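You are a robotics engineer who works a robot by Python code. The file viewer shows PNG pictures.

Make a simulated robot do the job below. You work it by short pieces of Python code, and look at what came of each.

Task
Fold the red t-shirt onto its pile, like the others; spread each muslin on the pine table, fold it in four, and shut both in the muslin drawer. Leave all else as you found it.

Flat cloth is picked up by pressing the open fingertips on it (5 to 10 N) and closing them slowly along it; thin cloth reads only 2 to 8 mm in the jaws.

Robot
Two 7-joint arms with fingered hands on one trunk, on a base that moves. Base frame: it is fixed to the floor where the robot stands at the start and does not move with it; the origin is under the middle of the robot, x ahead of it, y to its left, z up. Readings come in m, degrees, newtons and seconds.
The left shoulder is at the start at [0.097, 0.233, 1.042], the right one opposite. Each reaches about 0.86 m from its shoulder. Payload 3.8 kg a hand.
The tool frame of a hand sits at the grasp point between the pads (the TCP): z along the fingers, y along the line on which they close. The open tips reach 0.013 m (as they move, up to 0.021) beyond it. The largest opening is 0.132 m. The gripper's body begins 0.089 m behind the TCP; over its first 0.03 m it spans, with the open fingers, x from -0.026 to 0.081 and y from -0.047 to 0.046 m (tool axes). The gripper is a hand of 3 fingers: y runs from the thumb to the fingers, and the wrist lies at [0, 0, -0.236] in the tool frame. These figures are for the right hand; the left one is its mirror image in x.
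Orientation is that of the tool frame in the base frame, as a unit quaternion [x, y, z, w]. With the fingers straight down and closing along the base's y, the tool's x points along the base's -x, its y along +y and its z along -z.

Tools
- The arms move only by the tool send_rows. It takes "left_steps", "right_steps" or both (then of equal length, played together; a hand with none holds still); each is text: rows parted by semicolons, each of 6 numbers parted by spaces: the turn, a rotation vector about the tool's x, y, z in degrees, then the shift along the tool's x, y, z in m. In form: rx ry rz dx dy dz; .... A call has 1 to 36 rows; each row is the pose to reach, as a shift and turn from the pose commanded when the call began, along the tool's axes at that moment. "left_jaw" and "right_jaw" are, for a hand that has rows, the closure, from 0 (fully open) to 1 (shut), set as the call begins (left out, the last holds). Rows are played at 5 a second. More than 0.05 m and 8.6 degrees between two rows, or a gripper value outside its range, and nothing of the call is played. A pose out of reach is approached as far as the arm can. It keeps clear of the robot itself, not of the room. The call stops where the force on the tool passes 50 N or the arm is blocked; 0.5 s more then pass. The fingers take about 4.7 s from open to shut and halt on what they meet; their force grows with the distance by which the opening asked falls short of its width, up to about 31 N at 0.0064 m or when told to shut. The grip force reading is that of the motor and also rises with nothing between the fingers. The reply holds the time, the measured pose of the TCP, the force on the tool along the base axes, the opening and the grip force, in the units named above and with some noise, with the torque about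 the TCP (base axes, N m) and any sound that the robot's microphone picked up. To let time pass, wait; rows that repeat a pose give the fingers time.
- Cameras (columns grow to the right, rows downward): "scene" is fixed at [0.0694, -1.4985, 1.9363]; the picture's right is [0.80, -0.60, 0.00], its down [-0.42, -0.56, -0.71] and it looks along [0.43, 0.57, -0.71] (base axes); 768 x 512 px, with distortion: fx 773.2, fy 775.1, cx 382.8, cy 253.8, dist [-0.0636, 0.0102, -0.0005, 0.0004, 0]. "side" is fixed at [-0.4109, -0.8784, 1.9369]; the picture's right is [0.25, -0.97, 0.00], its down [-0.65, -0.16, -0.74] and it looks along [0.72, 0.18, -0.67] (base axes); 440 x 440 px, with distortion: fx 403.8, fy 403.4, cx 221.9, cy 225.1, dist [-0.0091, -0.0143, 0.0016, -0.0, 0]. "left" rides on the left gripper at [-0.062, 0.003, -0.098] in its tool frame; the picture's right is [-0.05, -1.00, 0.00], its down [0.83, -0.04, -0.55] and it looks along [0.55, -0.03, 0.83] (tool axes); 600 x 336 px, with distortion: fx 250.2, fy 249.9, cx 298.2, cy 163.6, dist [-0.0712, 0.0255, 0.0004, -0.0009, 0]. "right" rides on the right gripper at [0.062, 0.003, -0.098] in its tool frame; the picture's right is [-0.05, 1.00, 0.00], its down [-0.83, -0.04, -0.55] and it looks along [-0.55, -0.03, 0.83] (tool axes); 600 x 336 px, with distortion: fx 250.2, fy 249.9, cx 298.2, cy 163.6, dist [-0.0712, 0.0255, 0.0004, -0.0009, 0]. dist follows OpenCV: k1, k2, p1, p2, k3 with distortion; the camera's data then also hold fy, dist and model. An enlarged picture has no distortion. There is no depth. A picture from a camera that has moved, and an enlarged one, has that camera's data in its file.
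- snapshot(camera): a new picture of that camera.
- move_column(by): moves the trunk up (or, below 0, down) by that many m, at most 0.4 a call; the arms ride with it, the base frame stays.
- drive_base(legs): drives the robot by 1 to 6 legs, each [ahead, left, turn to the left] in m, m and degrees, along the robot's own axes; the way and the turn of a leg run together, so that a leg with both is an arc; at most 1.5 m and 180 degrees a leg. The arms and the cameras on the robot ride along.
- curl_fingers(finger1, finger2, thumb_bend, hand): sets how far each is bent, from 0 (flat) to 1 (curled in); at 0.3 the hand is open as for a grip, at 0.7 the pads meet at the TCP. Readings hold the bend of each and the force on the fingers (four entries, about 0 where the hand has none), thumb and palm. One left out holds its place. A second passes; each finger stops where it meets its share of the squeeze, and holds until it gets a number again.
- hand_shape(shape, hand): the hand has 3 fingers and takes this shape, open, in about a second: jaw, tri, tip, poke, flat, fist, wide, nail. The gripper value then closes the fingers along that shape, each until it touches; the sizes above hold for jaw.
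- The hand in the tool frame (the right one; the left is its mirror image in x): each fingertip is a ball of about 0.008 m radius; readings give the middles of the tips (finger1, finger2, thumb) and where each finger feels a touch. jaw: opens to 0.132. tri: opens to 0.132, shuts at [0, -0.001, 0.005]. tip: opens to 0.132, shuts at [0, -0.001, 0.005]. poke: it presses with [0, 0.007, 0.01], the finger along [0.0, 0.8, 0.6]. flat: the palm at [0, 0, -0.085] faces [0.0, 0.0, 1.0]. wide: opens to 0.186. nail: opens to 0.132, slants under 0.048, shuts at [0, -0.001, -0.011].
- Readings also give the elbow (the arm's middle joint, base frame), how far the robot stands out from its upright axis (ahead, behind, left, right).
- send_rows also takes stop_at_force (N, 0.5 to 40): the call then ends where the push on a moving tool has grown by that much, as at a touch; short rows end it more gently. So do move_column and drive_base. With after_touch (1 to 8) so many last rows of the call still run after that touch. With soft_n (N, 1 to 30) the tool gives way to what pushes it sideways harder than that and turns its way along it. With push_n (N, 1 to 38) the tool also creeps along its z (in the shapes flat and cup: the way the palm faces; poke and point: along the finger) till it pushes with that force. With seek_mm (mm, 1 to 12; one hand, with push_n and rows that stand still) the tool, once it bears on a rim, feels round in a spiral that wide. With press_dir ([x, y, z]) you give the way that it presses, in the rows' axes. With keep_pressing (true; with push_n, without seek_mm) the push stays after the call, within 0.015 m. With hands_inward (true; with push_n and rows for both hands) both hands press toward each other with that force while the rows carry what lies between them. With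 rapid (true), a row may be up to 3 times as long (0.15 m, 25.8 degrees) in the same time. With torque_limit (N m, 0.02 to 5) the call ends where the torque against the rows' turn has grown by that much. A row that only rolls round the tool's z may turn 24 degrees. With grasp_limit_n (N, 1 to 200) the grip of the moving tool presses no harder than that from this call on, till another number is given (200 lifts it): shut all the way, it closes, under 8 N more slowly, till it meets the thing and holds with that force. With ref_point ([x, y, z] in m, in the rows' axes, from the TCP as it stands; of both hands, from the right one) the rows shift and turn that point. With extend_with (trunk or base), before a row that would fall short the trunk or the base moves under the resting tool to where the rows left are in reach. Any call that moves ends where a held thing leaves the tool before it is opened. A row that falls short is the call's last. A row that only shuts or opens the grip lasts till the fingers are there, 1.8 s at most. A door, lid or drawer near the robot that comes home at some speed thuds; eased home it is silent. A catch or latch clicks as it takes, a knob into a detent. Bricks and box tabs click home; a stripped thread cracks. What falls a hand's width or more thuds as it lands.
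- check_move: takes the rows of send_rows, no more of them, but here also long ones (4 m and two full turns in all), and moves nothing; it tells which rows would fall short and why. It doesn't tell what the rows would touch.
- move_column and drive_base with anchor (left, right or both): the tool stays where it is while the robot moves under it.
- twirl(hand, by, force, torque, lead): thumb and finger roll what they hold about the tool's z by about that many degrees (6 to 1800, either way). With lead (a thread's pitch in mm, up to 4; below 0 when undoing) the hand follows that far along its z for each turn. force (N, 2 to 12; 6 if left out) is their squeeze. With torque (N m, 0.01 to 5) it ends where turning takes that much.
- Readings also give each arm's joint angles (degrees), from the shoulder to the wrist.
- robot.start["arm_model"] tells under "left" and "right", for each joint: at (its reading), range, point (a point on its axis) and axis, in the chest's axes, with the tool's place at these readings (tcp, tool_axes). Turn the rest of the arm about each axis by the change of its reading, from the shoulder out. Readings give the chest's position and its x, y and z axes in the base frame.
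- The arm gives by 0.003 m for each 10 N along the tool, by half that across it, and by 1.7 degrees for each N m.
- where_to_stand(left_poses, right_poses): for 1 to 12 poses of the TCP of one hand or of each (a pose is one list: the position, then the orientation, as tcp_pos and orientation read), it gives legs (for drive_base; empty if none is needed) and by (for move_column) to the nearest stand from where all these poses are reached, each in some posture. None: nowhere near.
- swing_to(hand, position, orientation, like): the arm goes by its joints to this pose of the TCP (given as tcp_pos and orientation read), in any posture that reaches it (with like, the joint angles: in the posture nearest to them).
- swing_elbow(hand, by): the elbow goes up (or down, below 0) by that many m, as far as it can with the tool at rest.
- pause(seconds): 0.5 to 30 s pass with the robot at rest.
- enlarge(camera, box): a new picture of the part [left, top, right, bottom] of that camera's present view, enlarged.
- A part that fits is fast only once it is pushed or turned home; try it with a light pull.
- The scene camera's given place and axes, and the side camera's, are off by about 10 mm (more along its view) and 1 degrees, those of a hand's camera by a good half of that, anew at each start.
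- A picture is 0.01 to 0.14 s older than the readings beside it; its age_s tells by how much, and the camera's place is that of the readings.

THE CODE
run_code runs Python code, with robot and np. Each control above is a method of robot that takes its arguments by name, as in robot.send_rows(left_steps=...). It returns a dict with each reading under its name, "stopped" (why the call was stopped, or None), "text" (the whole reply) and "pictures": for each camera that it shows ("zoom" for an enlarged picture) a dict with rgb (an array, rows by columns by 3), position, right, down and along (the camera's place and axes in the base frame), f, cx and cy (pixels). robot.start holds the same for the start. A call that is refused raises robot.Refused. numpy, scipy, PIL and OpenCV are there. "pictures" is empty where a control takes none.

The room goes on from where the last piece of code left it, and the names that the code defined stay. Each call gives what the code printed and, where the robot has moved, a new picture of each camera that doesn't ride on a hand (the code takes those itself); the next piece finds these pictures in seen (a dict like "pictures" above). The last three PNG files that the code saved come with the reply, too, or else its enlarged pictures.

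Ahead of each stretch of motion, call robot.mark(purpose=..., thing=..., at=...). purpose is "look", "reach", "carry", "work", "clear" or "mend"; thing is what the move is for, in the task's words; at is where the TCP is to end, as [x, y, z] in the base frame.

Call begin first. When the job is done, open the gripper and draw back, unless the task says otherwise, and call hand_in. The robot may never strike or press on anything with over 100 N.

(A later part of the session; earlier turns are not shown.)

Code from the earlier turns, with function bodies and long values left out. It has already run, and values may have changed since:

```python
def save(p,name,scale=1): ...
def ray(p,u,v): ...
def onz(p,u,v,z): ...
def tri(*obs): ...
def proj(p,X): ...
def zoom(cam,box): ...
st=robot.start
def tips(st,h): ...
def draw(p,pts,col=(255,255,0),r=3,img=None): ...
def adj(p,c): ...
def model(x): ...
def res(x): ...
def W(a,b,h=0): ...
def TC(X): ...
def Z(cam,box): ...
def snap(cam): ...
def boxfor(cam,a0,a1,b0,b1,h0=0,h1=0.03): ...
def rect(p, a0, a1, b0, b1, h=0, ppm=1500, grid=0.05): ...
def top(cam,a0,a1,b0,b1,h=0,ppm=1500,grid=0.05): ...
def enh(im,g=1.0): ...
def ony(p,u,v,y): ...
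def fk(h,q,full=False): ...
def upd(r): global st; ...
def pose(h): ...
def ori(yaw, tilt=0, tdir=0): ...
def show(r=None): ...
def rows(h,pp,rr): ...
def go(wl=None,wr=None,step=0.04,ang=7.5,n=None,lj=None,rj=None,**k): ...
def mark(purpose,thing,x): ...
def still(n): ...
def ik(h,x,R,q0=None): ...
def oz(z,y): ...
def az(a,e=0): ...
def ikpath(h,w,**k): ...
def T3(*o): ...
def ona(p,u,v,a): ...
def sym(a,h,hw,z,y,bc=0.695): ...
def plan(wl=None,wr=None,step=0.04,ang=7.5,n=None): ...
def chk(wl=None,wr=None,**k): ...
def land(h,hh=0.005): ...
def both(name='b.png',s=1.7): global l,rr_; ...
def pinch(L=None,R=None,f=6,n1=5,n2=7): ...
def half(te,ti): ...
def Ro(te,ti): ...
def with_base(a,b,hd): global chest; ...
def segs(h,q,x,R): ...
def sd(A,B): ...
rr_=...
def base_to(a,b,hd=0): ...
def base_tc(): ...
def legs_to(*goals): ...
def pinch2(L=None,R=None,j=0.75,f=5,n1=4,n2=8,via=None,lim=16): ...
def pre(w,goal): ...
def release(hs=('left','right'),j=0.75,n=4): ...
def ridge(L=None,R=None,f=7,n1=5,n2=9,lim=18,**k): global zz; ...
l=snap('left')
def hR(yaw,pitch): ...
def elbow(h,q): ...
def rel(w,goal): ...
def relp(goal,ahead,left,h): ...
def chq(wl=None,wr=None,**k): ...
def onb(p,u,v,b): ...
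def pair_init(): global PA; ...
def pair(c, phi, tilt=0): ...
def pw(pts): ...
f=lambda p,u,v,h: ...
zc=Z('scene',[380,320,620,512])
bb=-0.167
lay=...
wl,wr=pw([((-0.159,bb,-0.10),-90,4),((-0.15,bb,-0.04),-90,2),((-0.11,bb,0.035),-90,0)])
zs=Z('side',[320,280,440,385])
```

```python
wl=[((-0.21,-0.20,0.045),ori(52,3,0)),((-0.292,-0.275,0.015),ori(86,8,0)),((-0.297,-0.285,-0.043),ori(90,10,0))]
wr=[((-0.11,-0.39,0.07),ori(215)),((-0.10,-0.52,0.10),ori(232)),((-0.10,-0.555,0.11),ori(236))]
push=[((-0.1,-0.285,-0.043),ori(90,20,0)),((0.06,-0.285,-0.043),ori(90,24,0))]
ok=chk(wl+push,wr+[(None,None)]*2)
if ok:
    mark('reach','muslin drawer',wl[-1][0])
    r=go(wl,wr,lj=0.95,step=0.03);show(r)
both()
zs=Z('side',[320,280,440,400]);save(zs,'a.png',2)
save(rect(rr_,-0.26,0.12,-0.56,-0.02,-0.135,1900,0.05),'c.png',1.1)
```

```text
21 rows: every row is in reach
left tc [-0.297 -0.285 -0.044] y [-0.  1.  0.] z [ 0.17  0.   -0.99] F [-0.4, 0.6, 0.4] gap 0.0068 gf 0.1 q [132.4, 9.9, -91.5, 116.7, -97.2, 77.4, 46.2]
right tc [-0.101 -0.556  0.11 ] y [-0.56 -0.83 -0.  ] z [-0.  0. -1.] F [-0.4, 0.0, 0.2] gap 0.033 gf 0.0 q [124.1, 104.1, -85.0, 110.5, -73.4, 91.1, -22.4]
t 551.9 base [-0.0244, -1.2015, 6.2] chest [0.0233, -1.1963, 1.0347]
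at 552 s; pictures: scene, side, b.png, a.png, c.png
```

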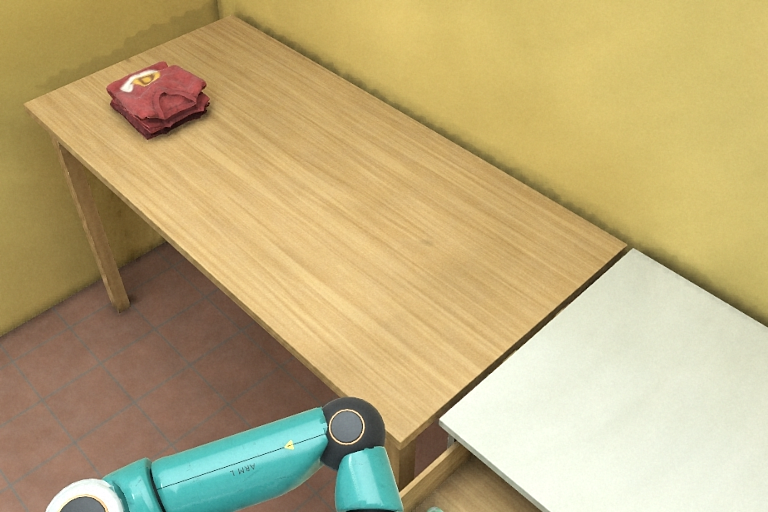

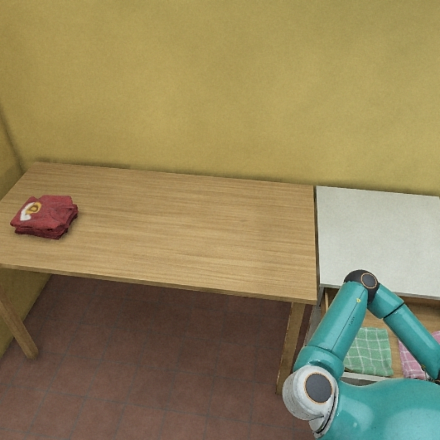

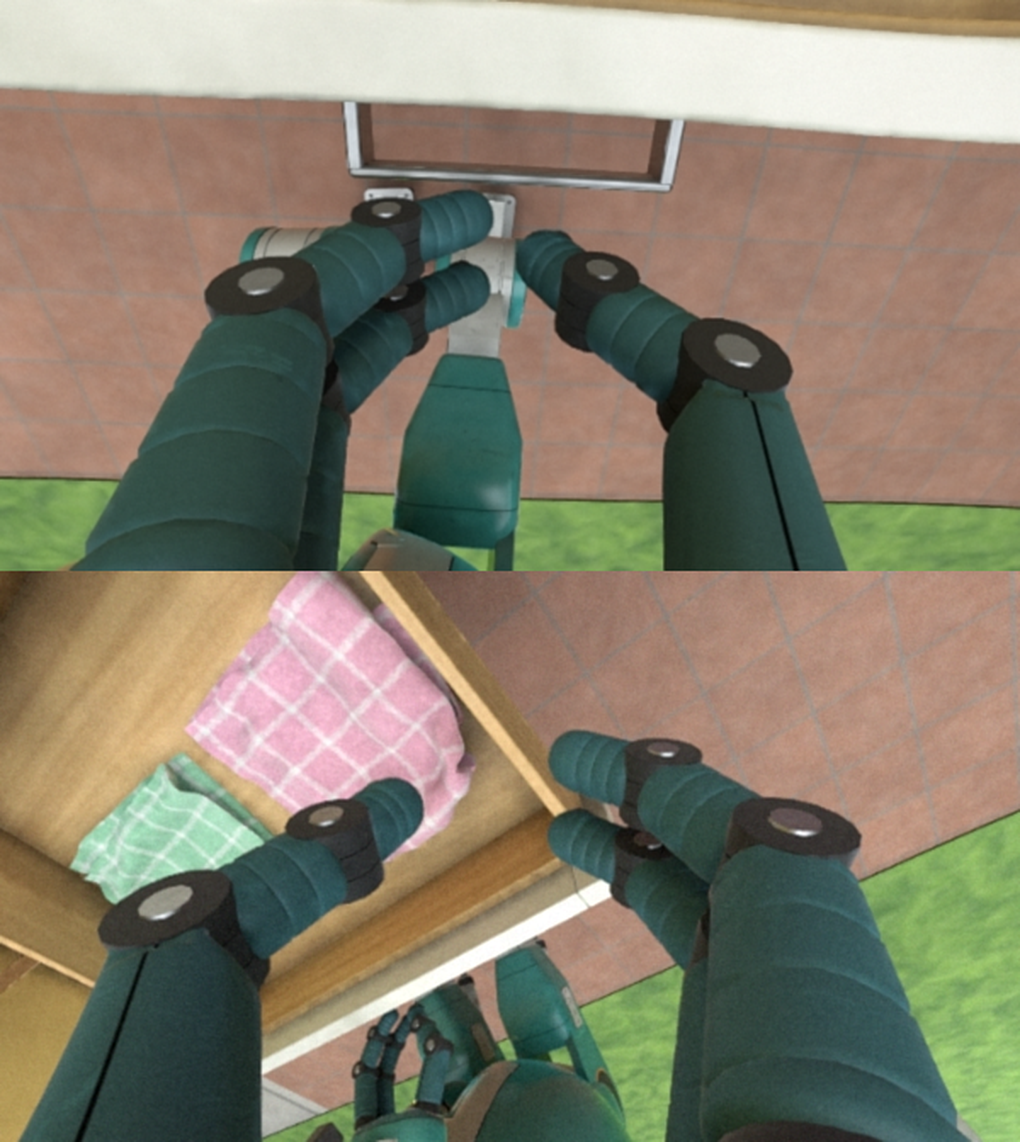

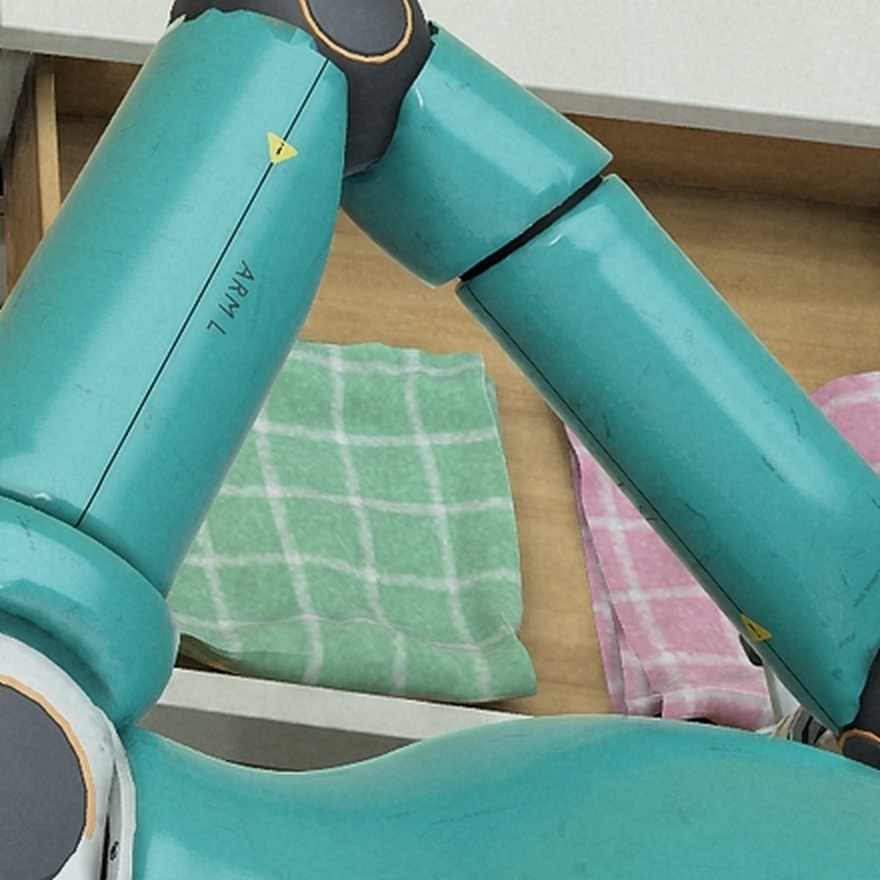

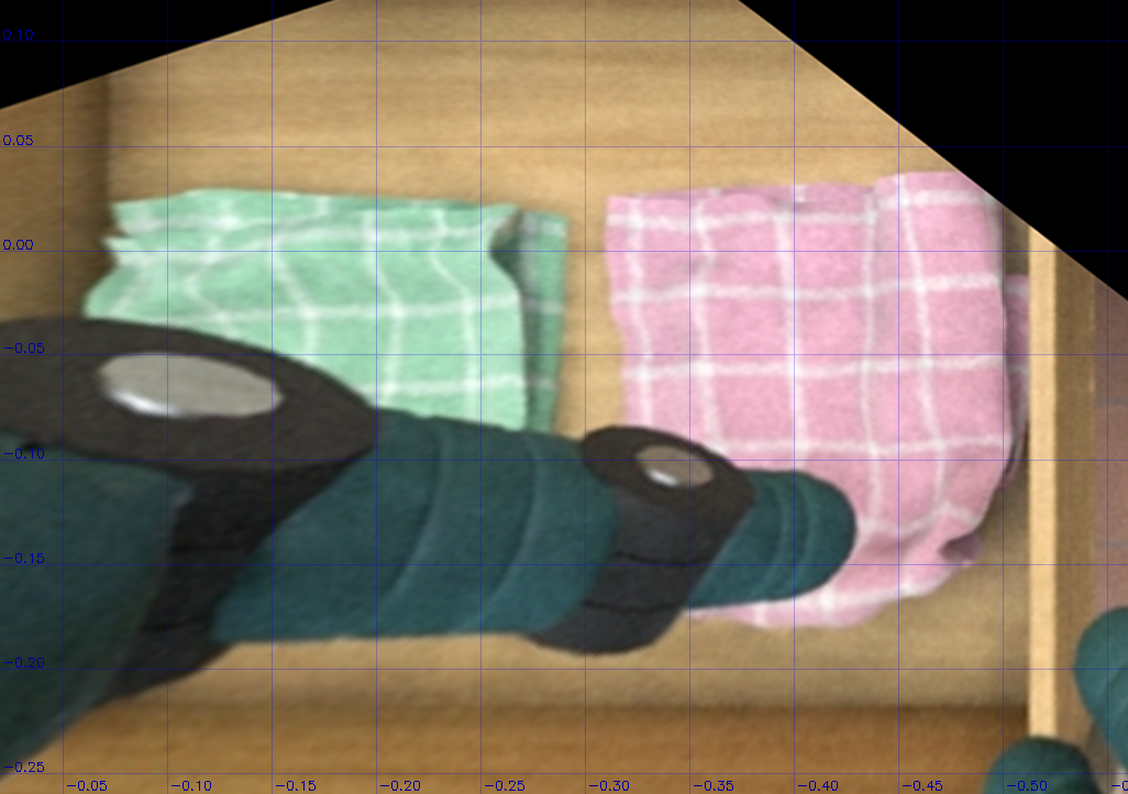

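```python
zr=zoom('right',[140,0,300,130]);save(zr,'a.png',2.2)
zr2=zoom('right',[30,60,200,200]);save(zr2,'b.png',2.2)
zs=Z('side',[390,320,440,385]);save(zs,'c.png',2)
```

```text
at 552 s; pictures: a.png, b.png, c.png
```

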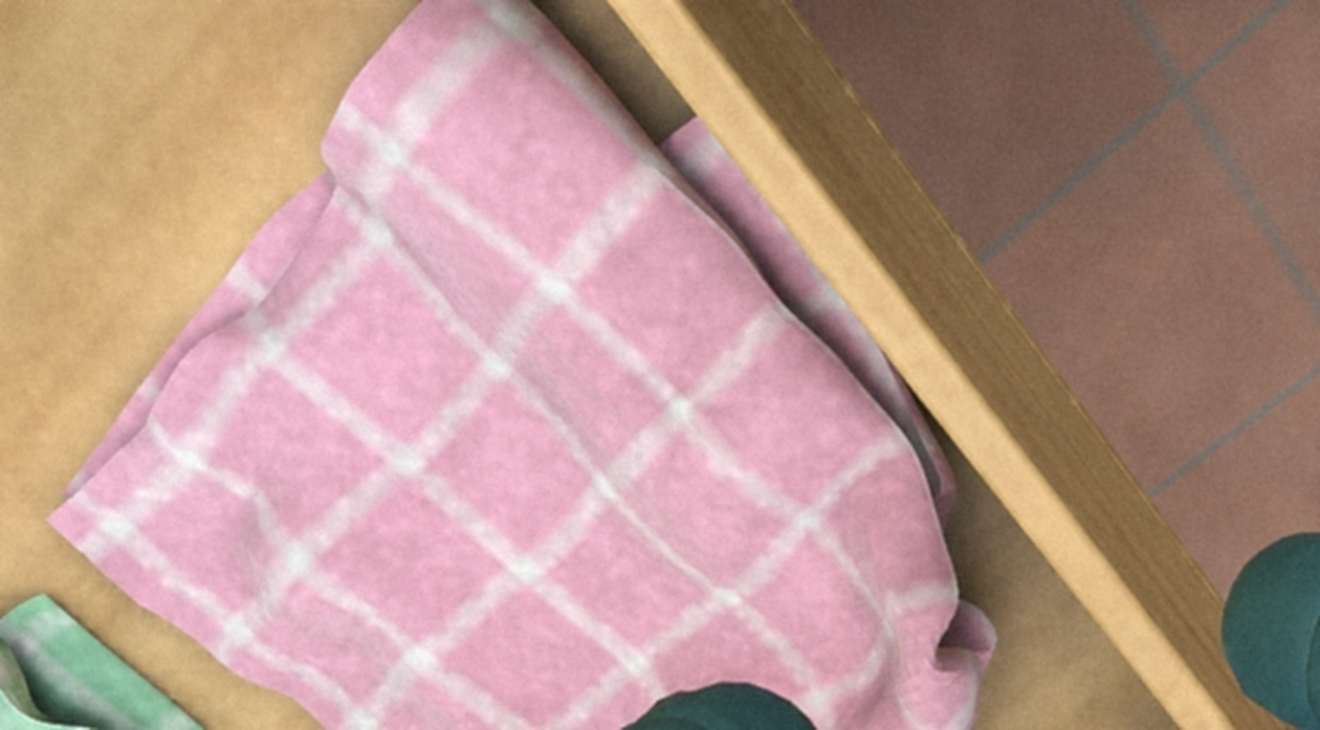

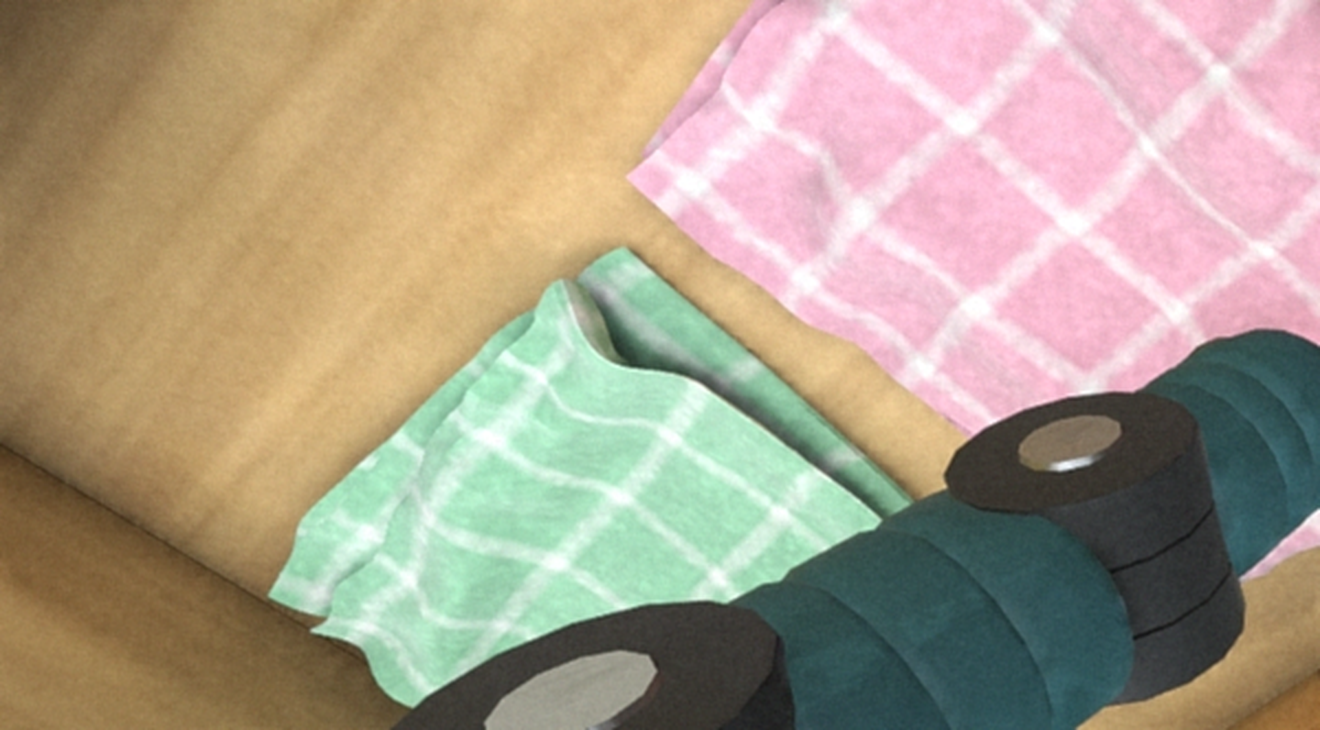

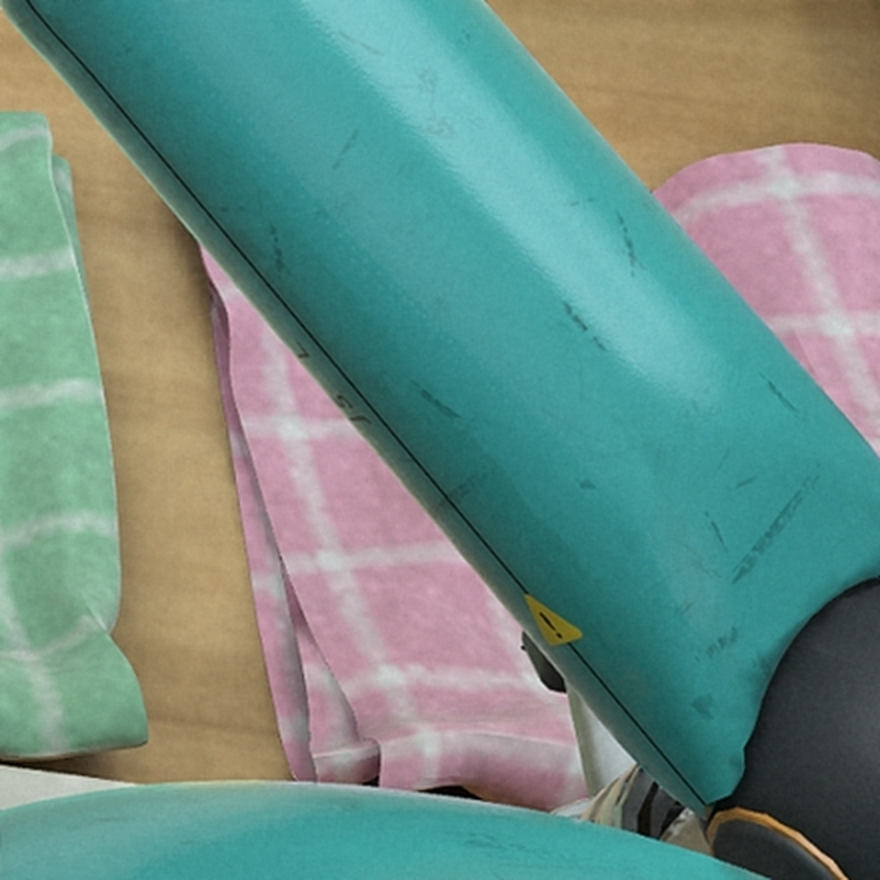

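```python
print('panel outer',f(l,510,112,-0.025),'bar',f(l,510,184,-0.125))
mark('work','muslin drawer',(0.051,-0.285,-0.043))
r=go([((-0.275,-0.285,-0.044),ori(90,11,0))],None,step=0.006);print(TC(pose('left')[0]).round(3),st['left_wrist_force'])
r=go([((-0.13,-0.285,-0.044),ori(90,19,0)),((0.012,-0.285,-0.044),ori(90,24,0))],None,step=0.016);show(r)
both()
zs=Z('side',[310,250,440,370]);save(zs,'a.png',2)
```

```text
panel outer [-0.256 -0.283 -0.025] bar [-0.29  -0.286 -0.125]
[-0.275 -0.284 -0.043] [-1.9, 0.0, 0.2]
left tc [ 0.011 -0.285 -0.044] y [ 0.  1. -0.] z [ 0.4  -0.   -0.91] F [-4.5, 1.5, -0.4] gap 0.0068 gf 0.1 q [128.7, 18.7, -99.6, 78.5, -102.8, 67.3, 3.7]
right tc [-0.1   -0.555  0.11 ] y [-0.56 -0.83  0.  ] z [-0.  0. -1.] F [-0.1, -0.3, -0.1] gap 0.033 gf 0.1 q [124.1, 103.9, -85.0, 110.5, -73.5, 91.1, -22.2]
t 557.1 base [-0.0244, -1.2015, 6.2] chest [0.0231, -1.1962, 1.0344]
at 557 s; pictures: scene, side, b.png, a.png
```

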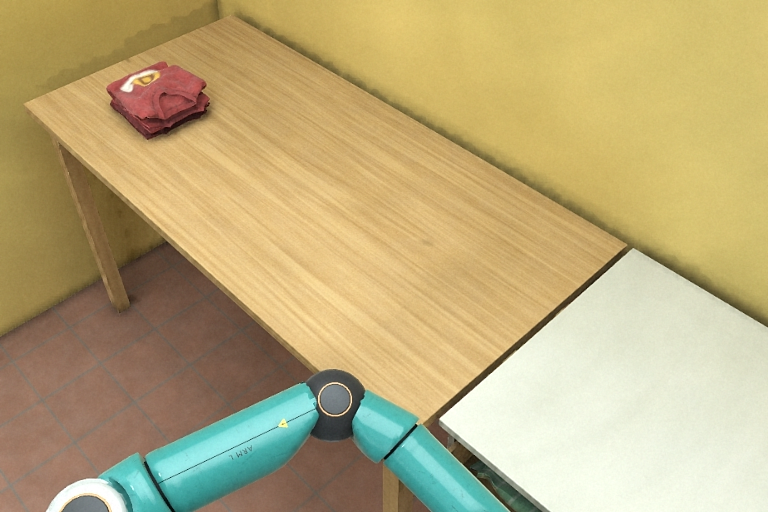

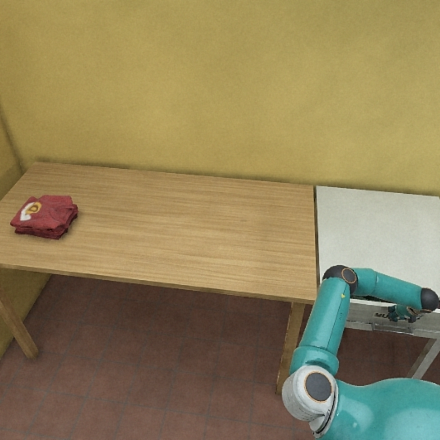

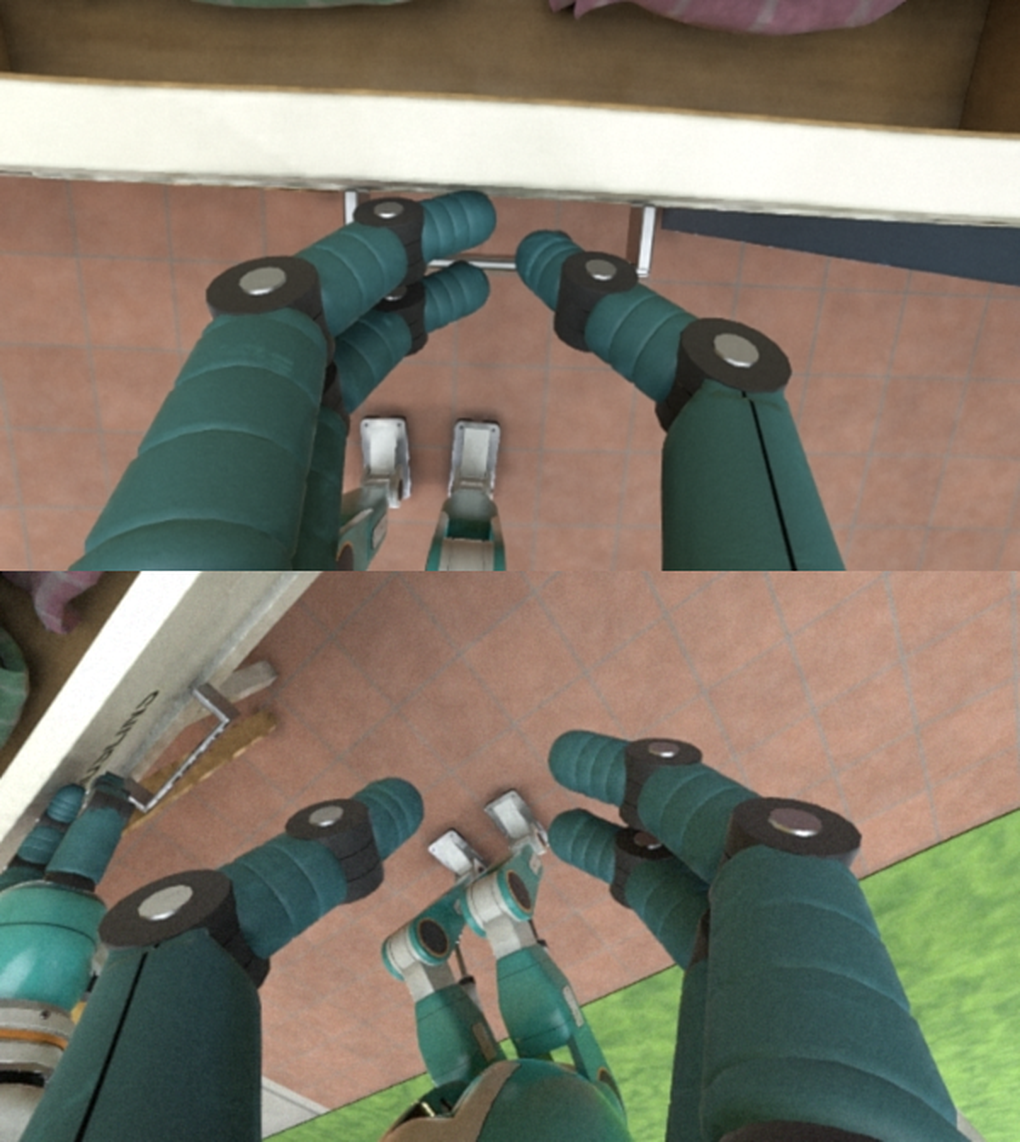

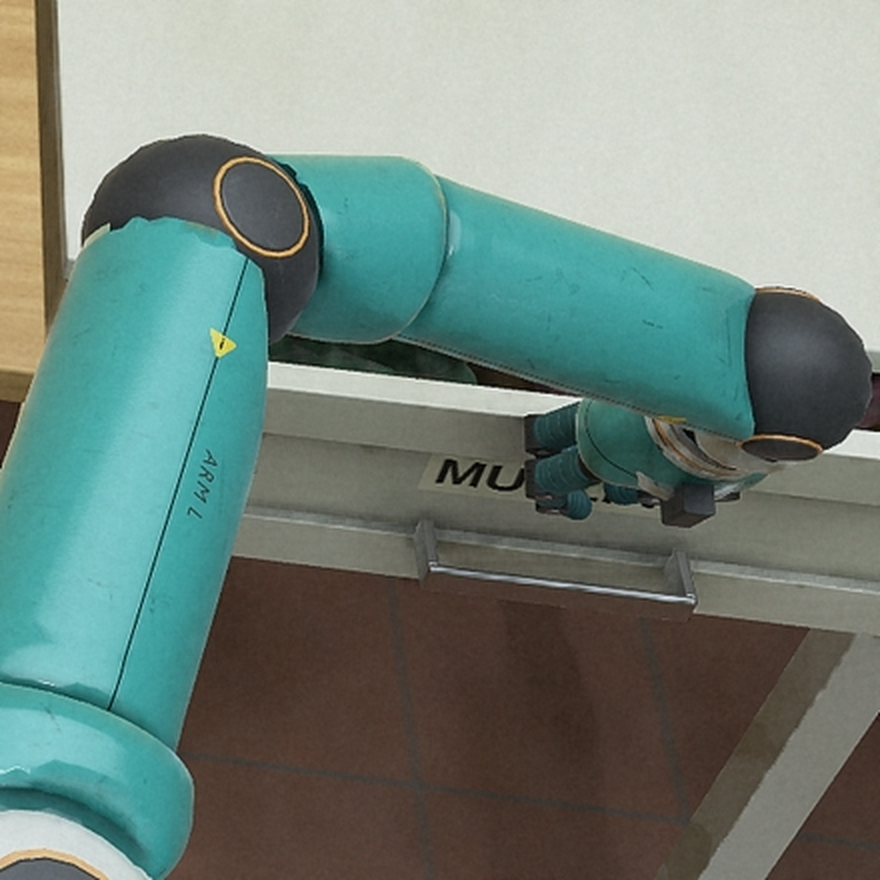

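```python
r=go([((0.068,-0.285,-0.044),ori(90,24,0))],None,step=0.0035,stop_at_force=12);show(r)
print([x for x in r['text'].split('\n') if any(w in x.lower() for w in('sound','click','thud','hear','stopped'))])
both()
zs=Z('side',[310,250,440,370]);save(zs,'a.png',2)
```

```text
STOPPED stopped in row 17 (left hand): the force on the tool changed by as much as was asked; the commanded pose now lies on the row's line, as far along as the tool got
STOPPED stopped in row 17 (left hand): the force on the tool changed by as much as was asked; the commanded pose now lies on the row's line, as far along as the tool got
left tc [ 0.063 -0.286 -0.044] y [-0.  1.  0.] z [ 0.4   0.   -0.92] F [-3.9, 0.8, 0.6] gap 0.0068 gf 0.1 q [126.4, 15.5, -98.2, 63.6, -99.7, 66.2, -8.8]
right tc [-0.1   -0.555  0.11 ] y [-0.56 -0.83 -0.  ] z [-0.  0. -1.] F [-0.1, -0.3, 0.1] gap 0.033 gf 0.0 q [124.1, 103.9, -85.0, 110.5, -73.4, 91.1, -22.2]
t 561.2 base [-0.0243, -1.2015, 6.2] chest [0.0232, -1.1963, 1.0344]
['heard: click', "stopped in row 17 (left hand): the force on the tool changed by as much as was asked; the commanded pose now lies on the row's line, as far along as the tool got"]
at 561 s; pictures: scene, side, b.png, a.png
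```

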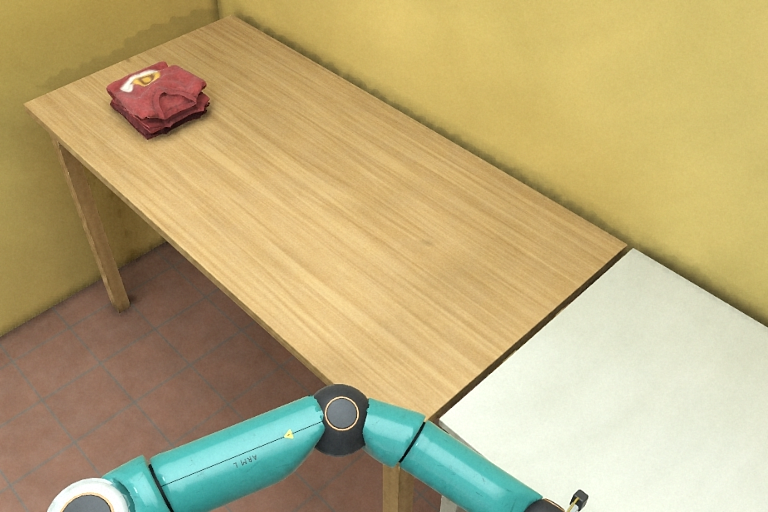

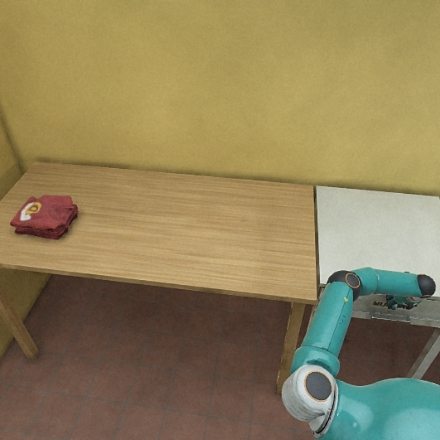

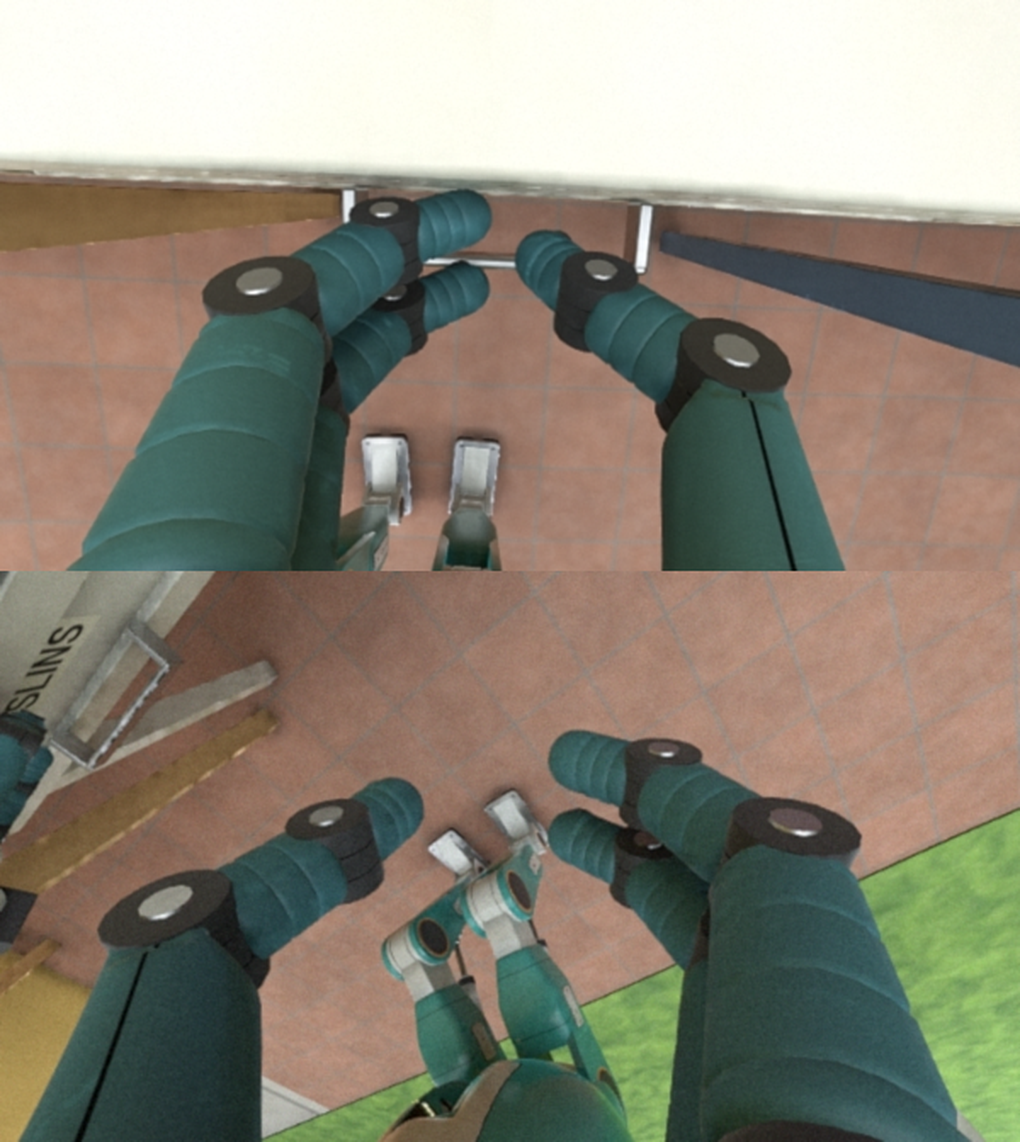

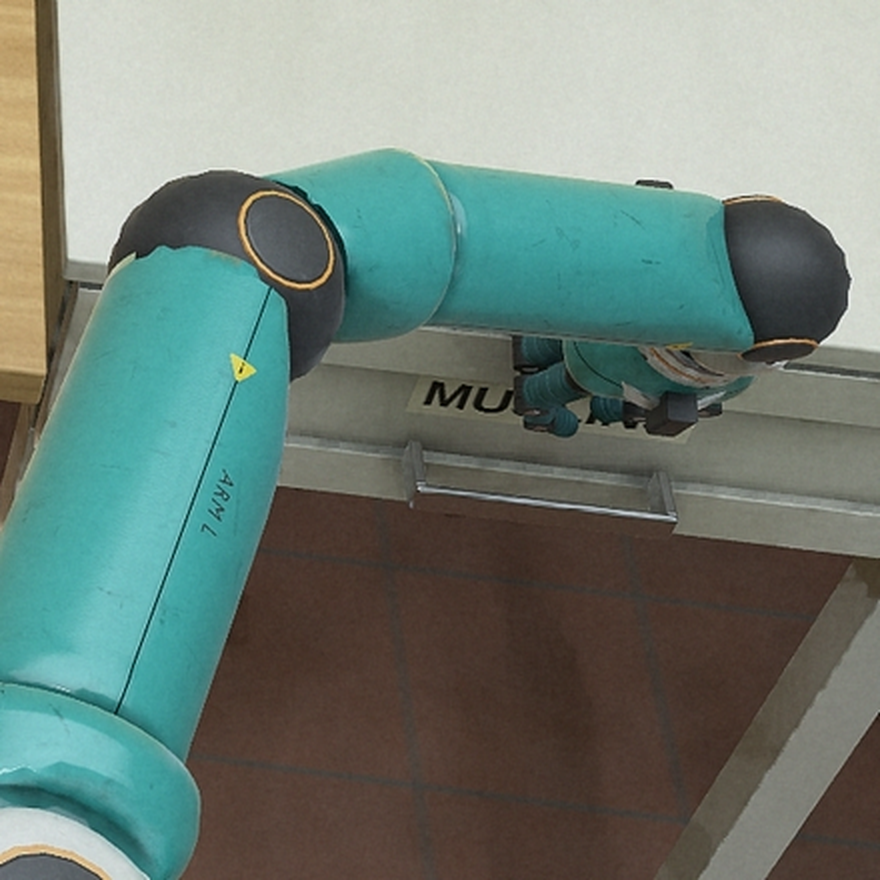

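```python
wl=[((0.015,-0.275,-0.03),ori(88,22,0)),((-0.13,-0.02,0.11),ori(55,5,0))]
wr=[((-0.105,-0.55,0.11),None),((-0.13,-0.50,0.11),ori(245))]
if chk(wl,wr):
    mark('clear','muslin drawer',wl[-1][0])
    r=go(wl,wr,lj=0.0,rj=0.0,step=0.022);show(r)
zs=Z('side',[300,250,440,370]);save(zs,'a.png',2)
print('handle now',[ona(zs,u/2,v/2,0.05).round(3) for u,v in((450,490),)])
save(Z('scene',[90,45,230,150]),'b.png',1.5)
save(Z('side',[0,180,95,255]),'c.png',1.8)
```

```text
11 rows: every row is in reach
left tc [-0.13  -0.019  0.107] y [0.57 0.82 0.06] z [ 0.1  -0.   -0.99] F [-0.9, 0.1, 0.1] gap 0.1307 gf 0.0 q [138.9, 75.0, -90.1, 127.8, -74.6, 80.7, -44.6]
right tc [-0.13  -0.5    0.109] y [-0.42 -0.91 -0.  ] z [ 0. -0. -1.] F [-0.1, -0.3, 0.1] gap 0.1311 gf 0.0 q [124.6, 102.9, -82.1, 121.3, -72.2, 90.4, -18.8]
t 565.4 base [-0.0244, -1.2015, 6.2] chest [0.0234, -1.1963, 1.0342]
handle now [array([ 0.05 , -0.224, -0.129])]
at 565 s; pictures: scene, side, a.png, b.png, c.png
```

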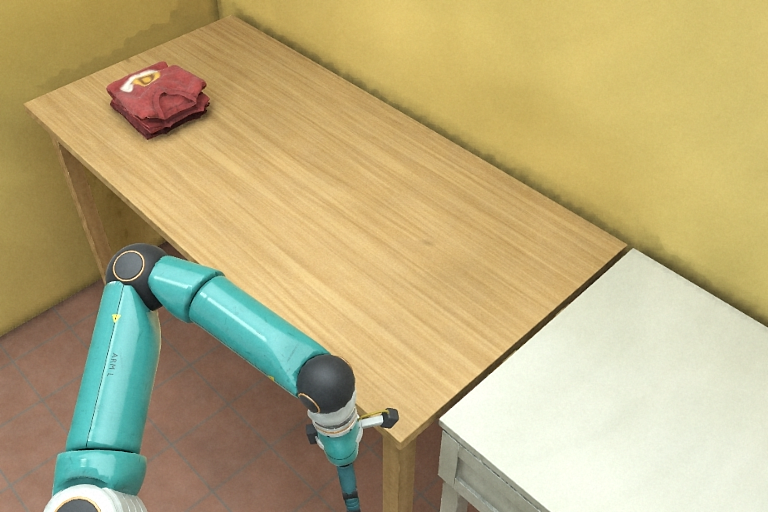

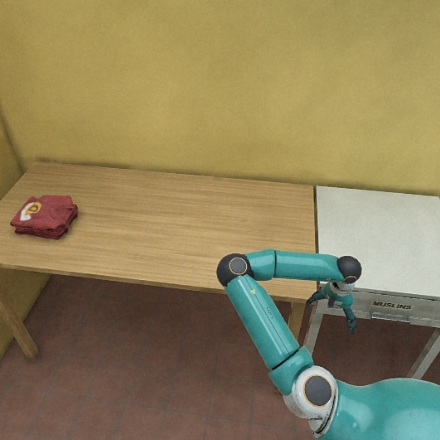

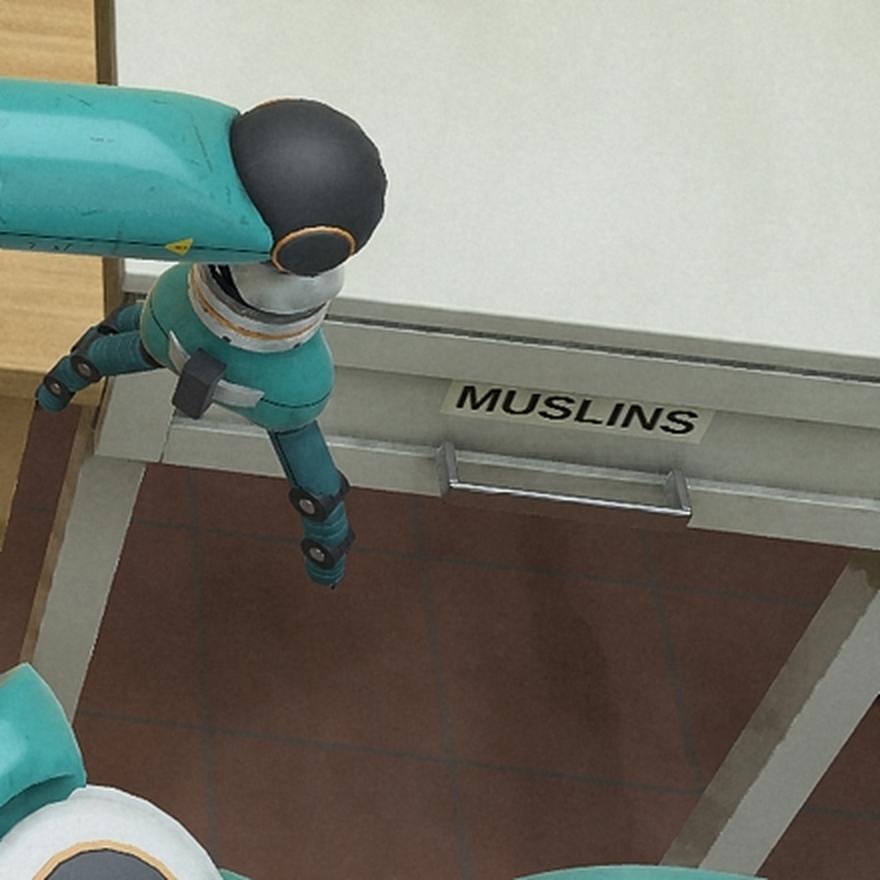

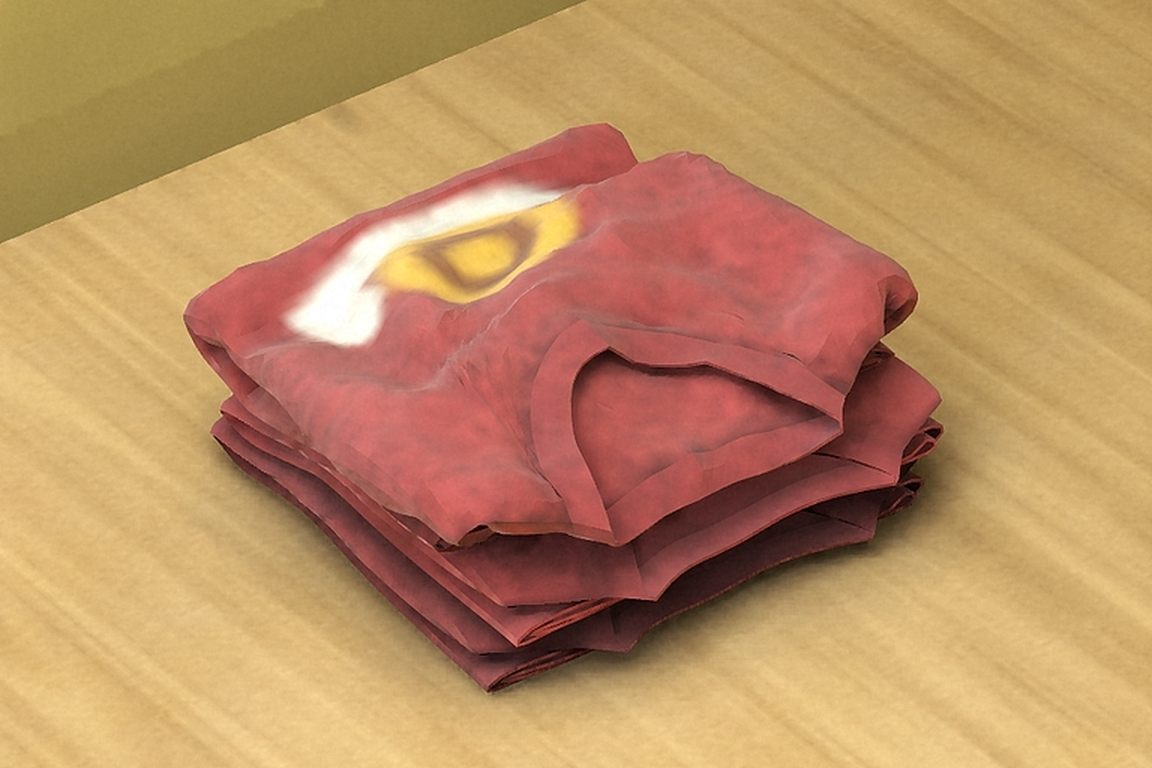

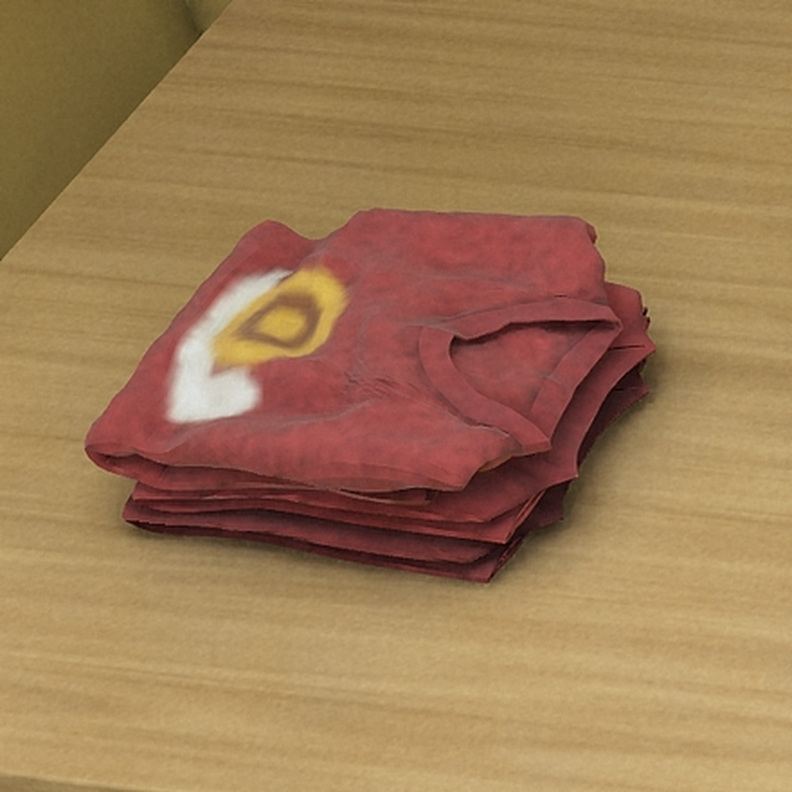

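Request:
hand_in()

```text
Handed in.
```

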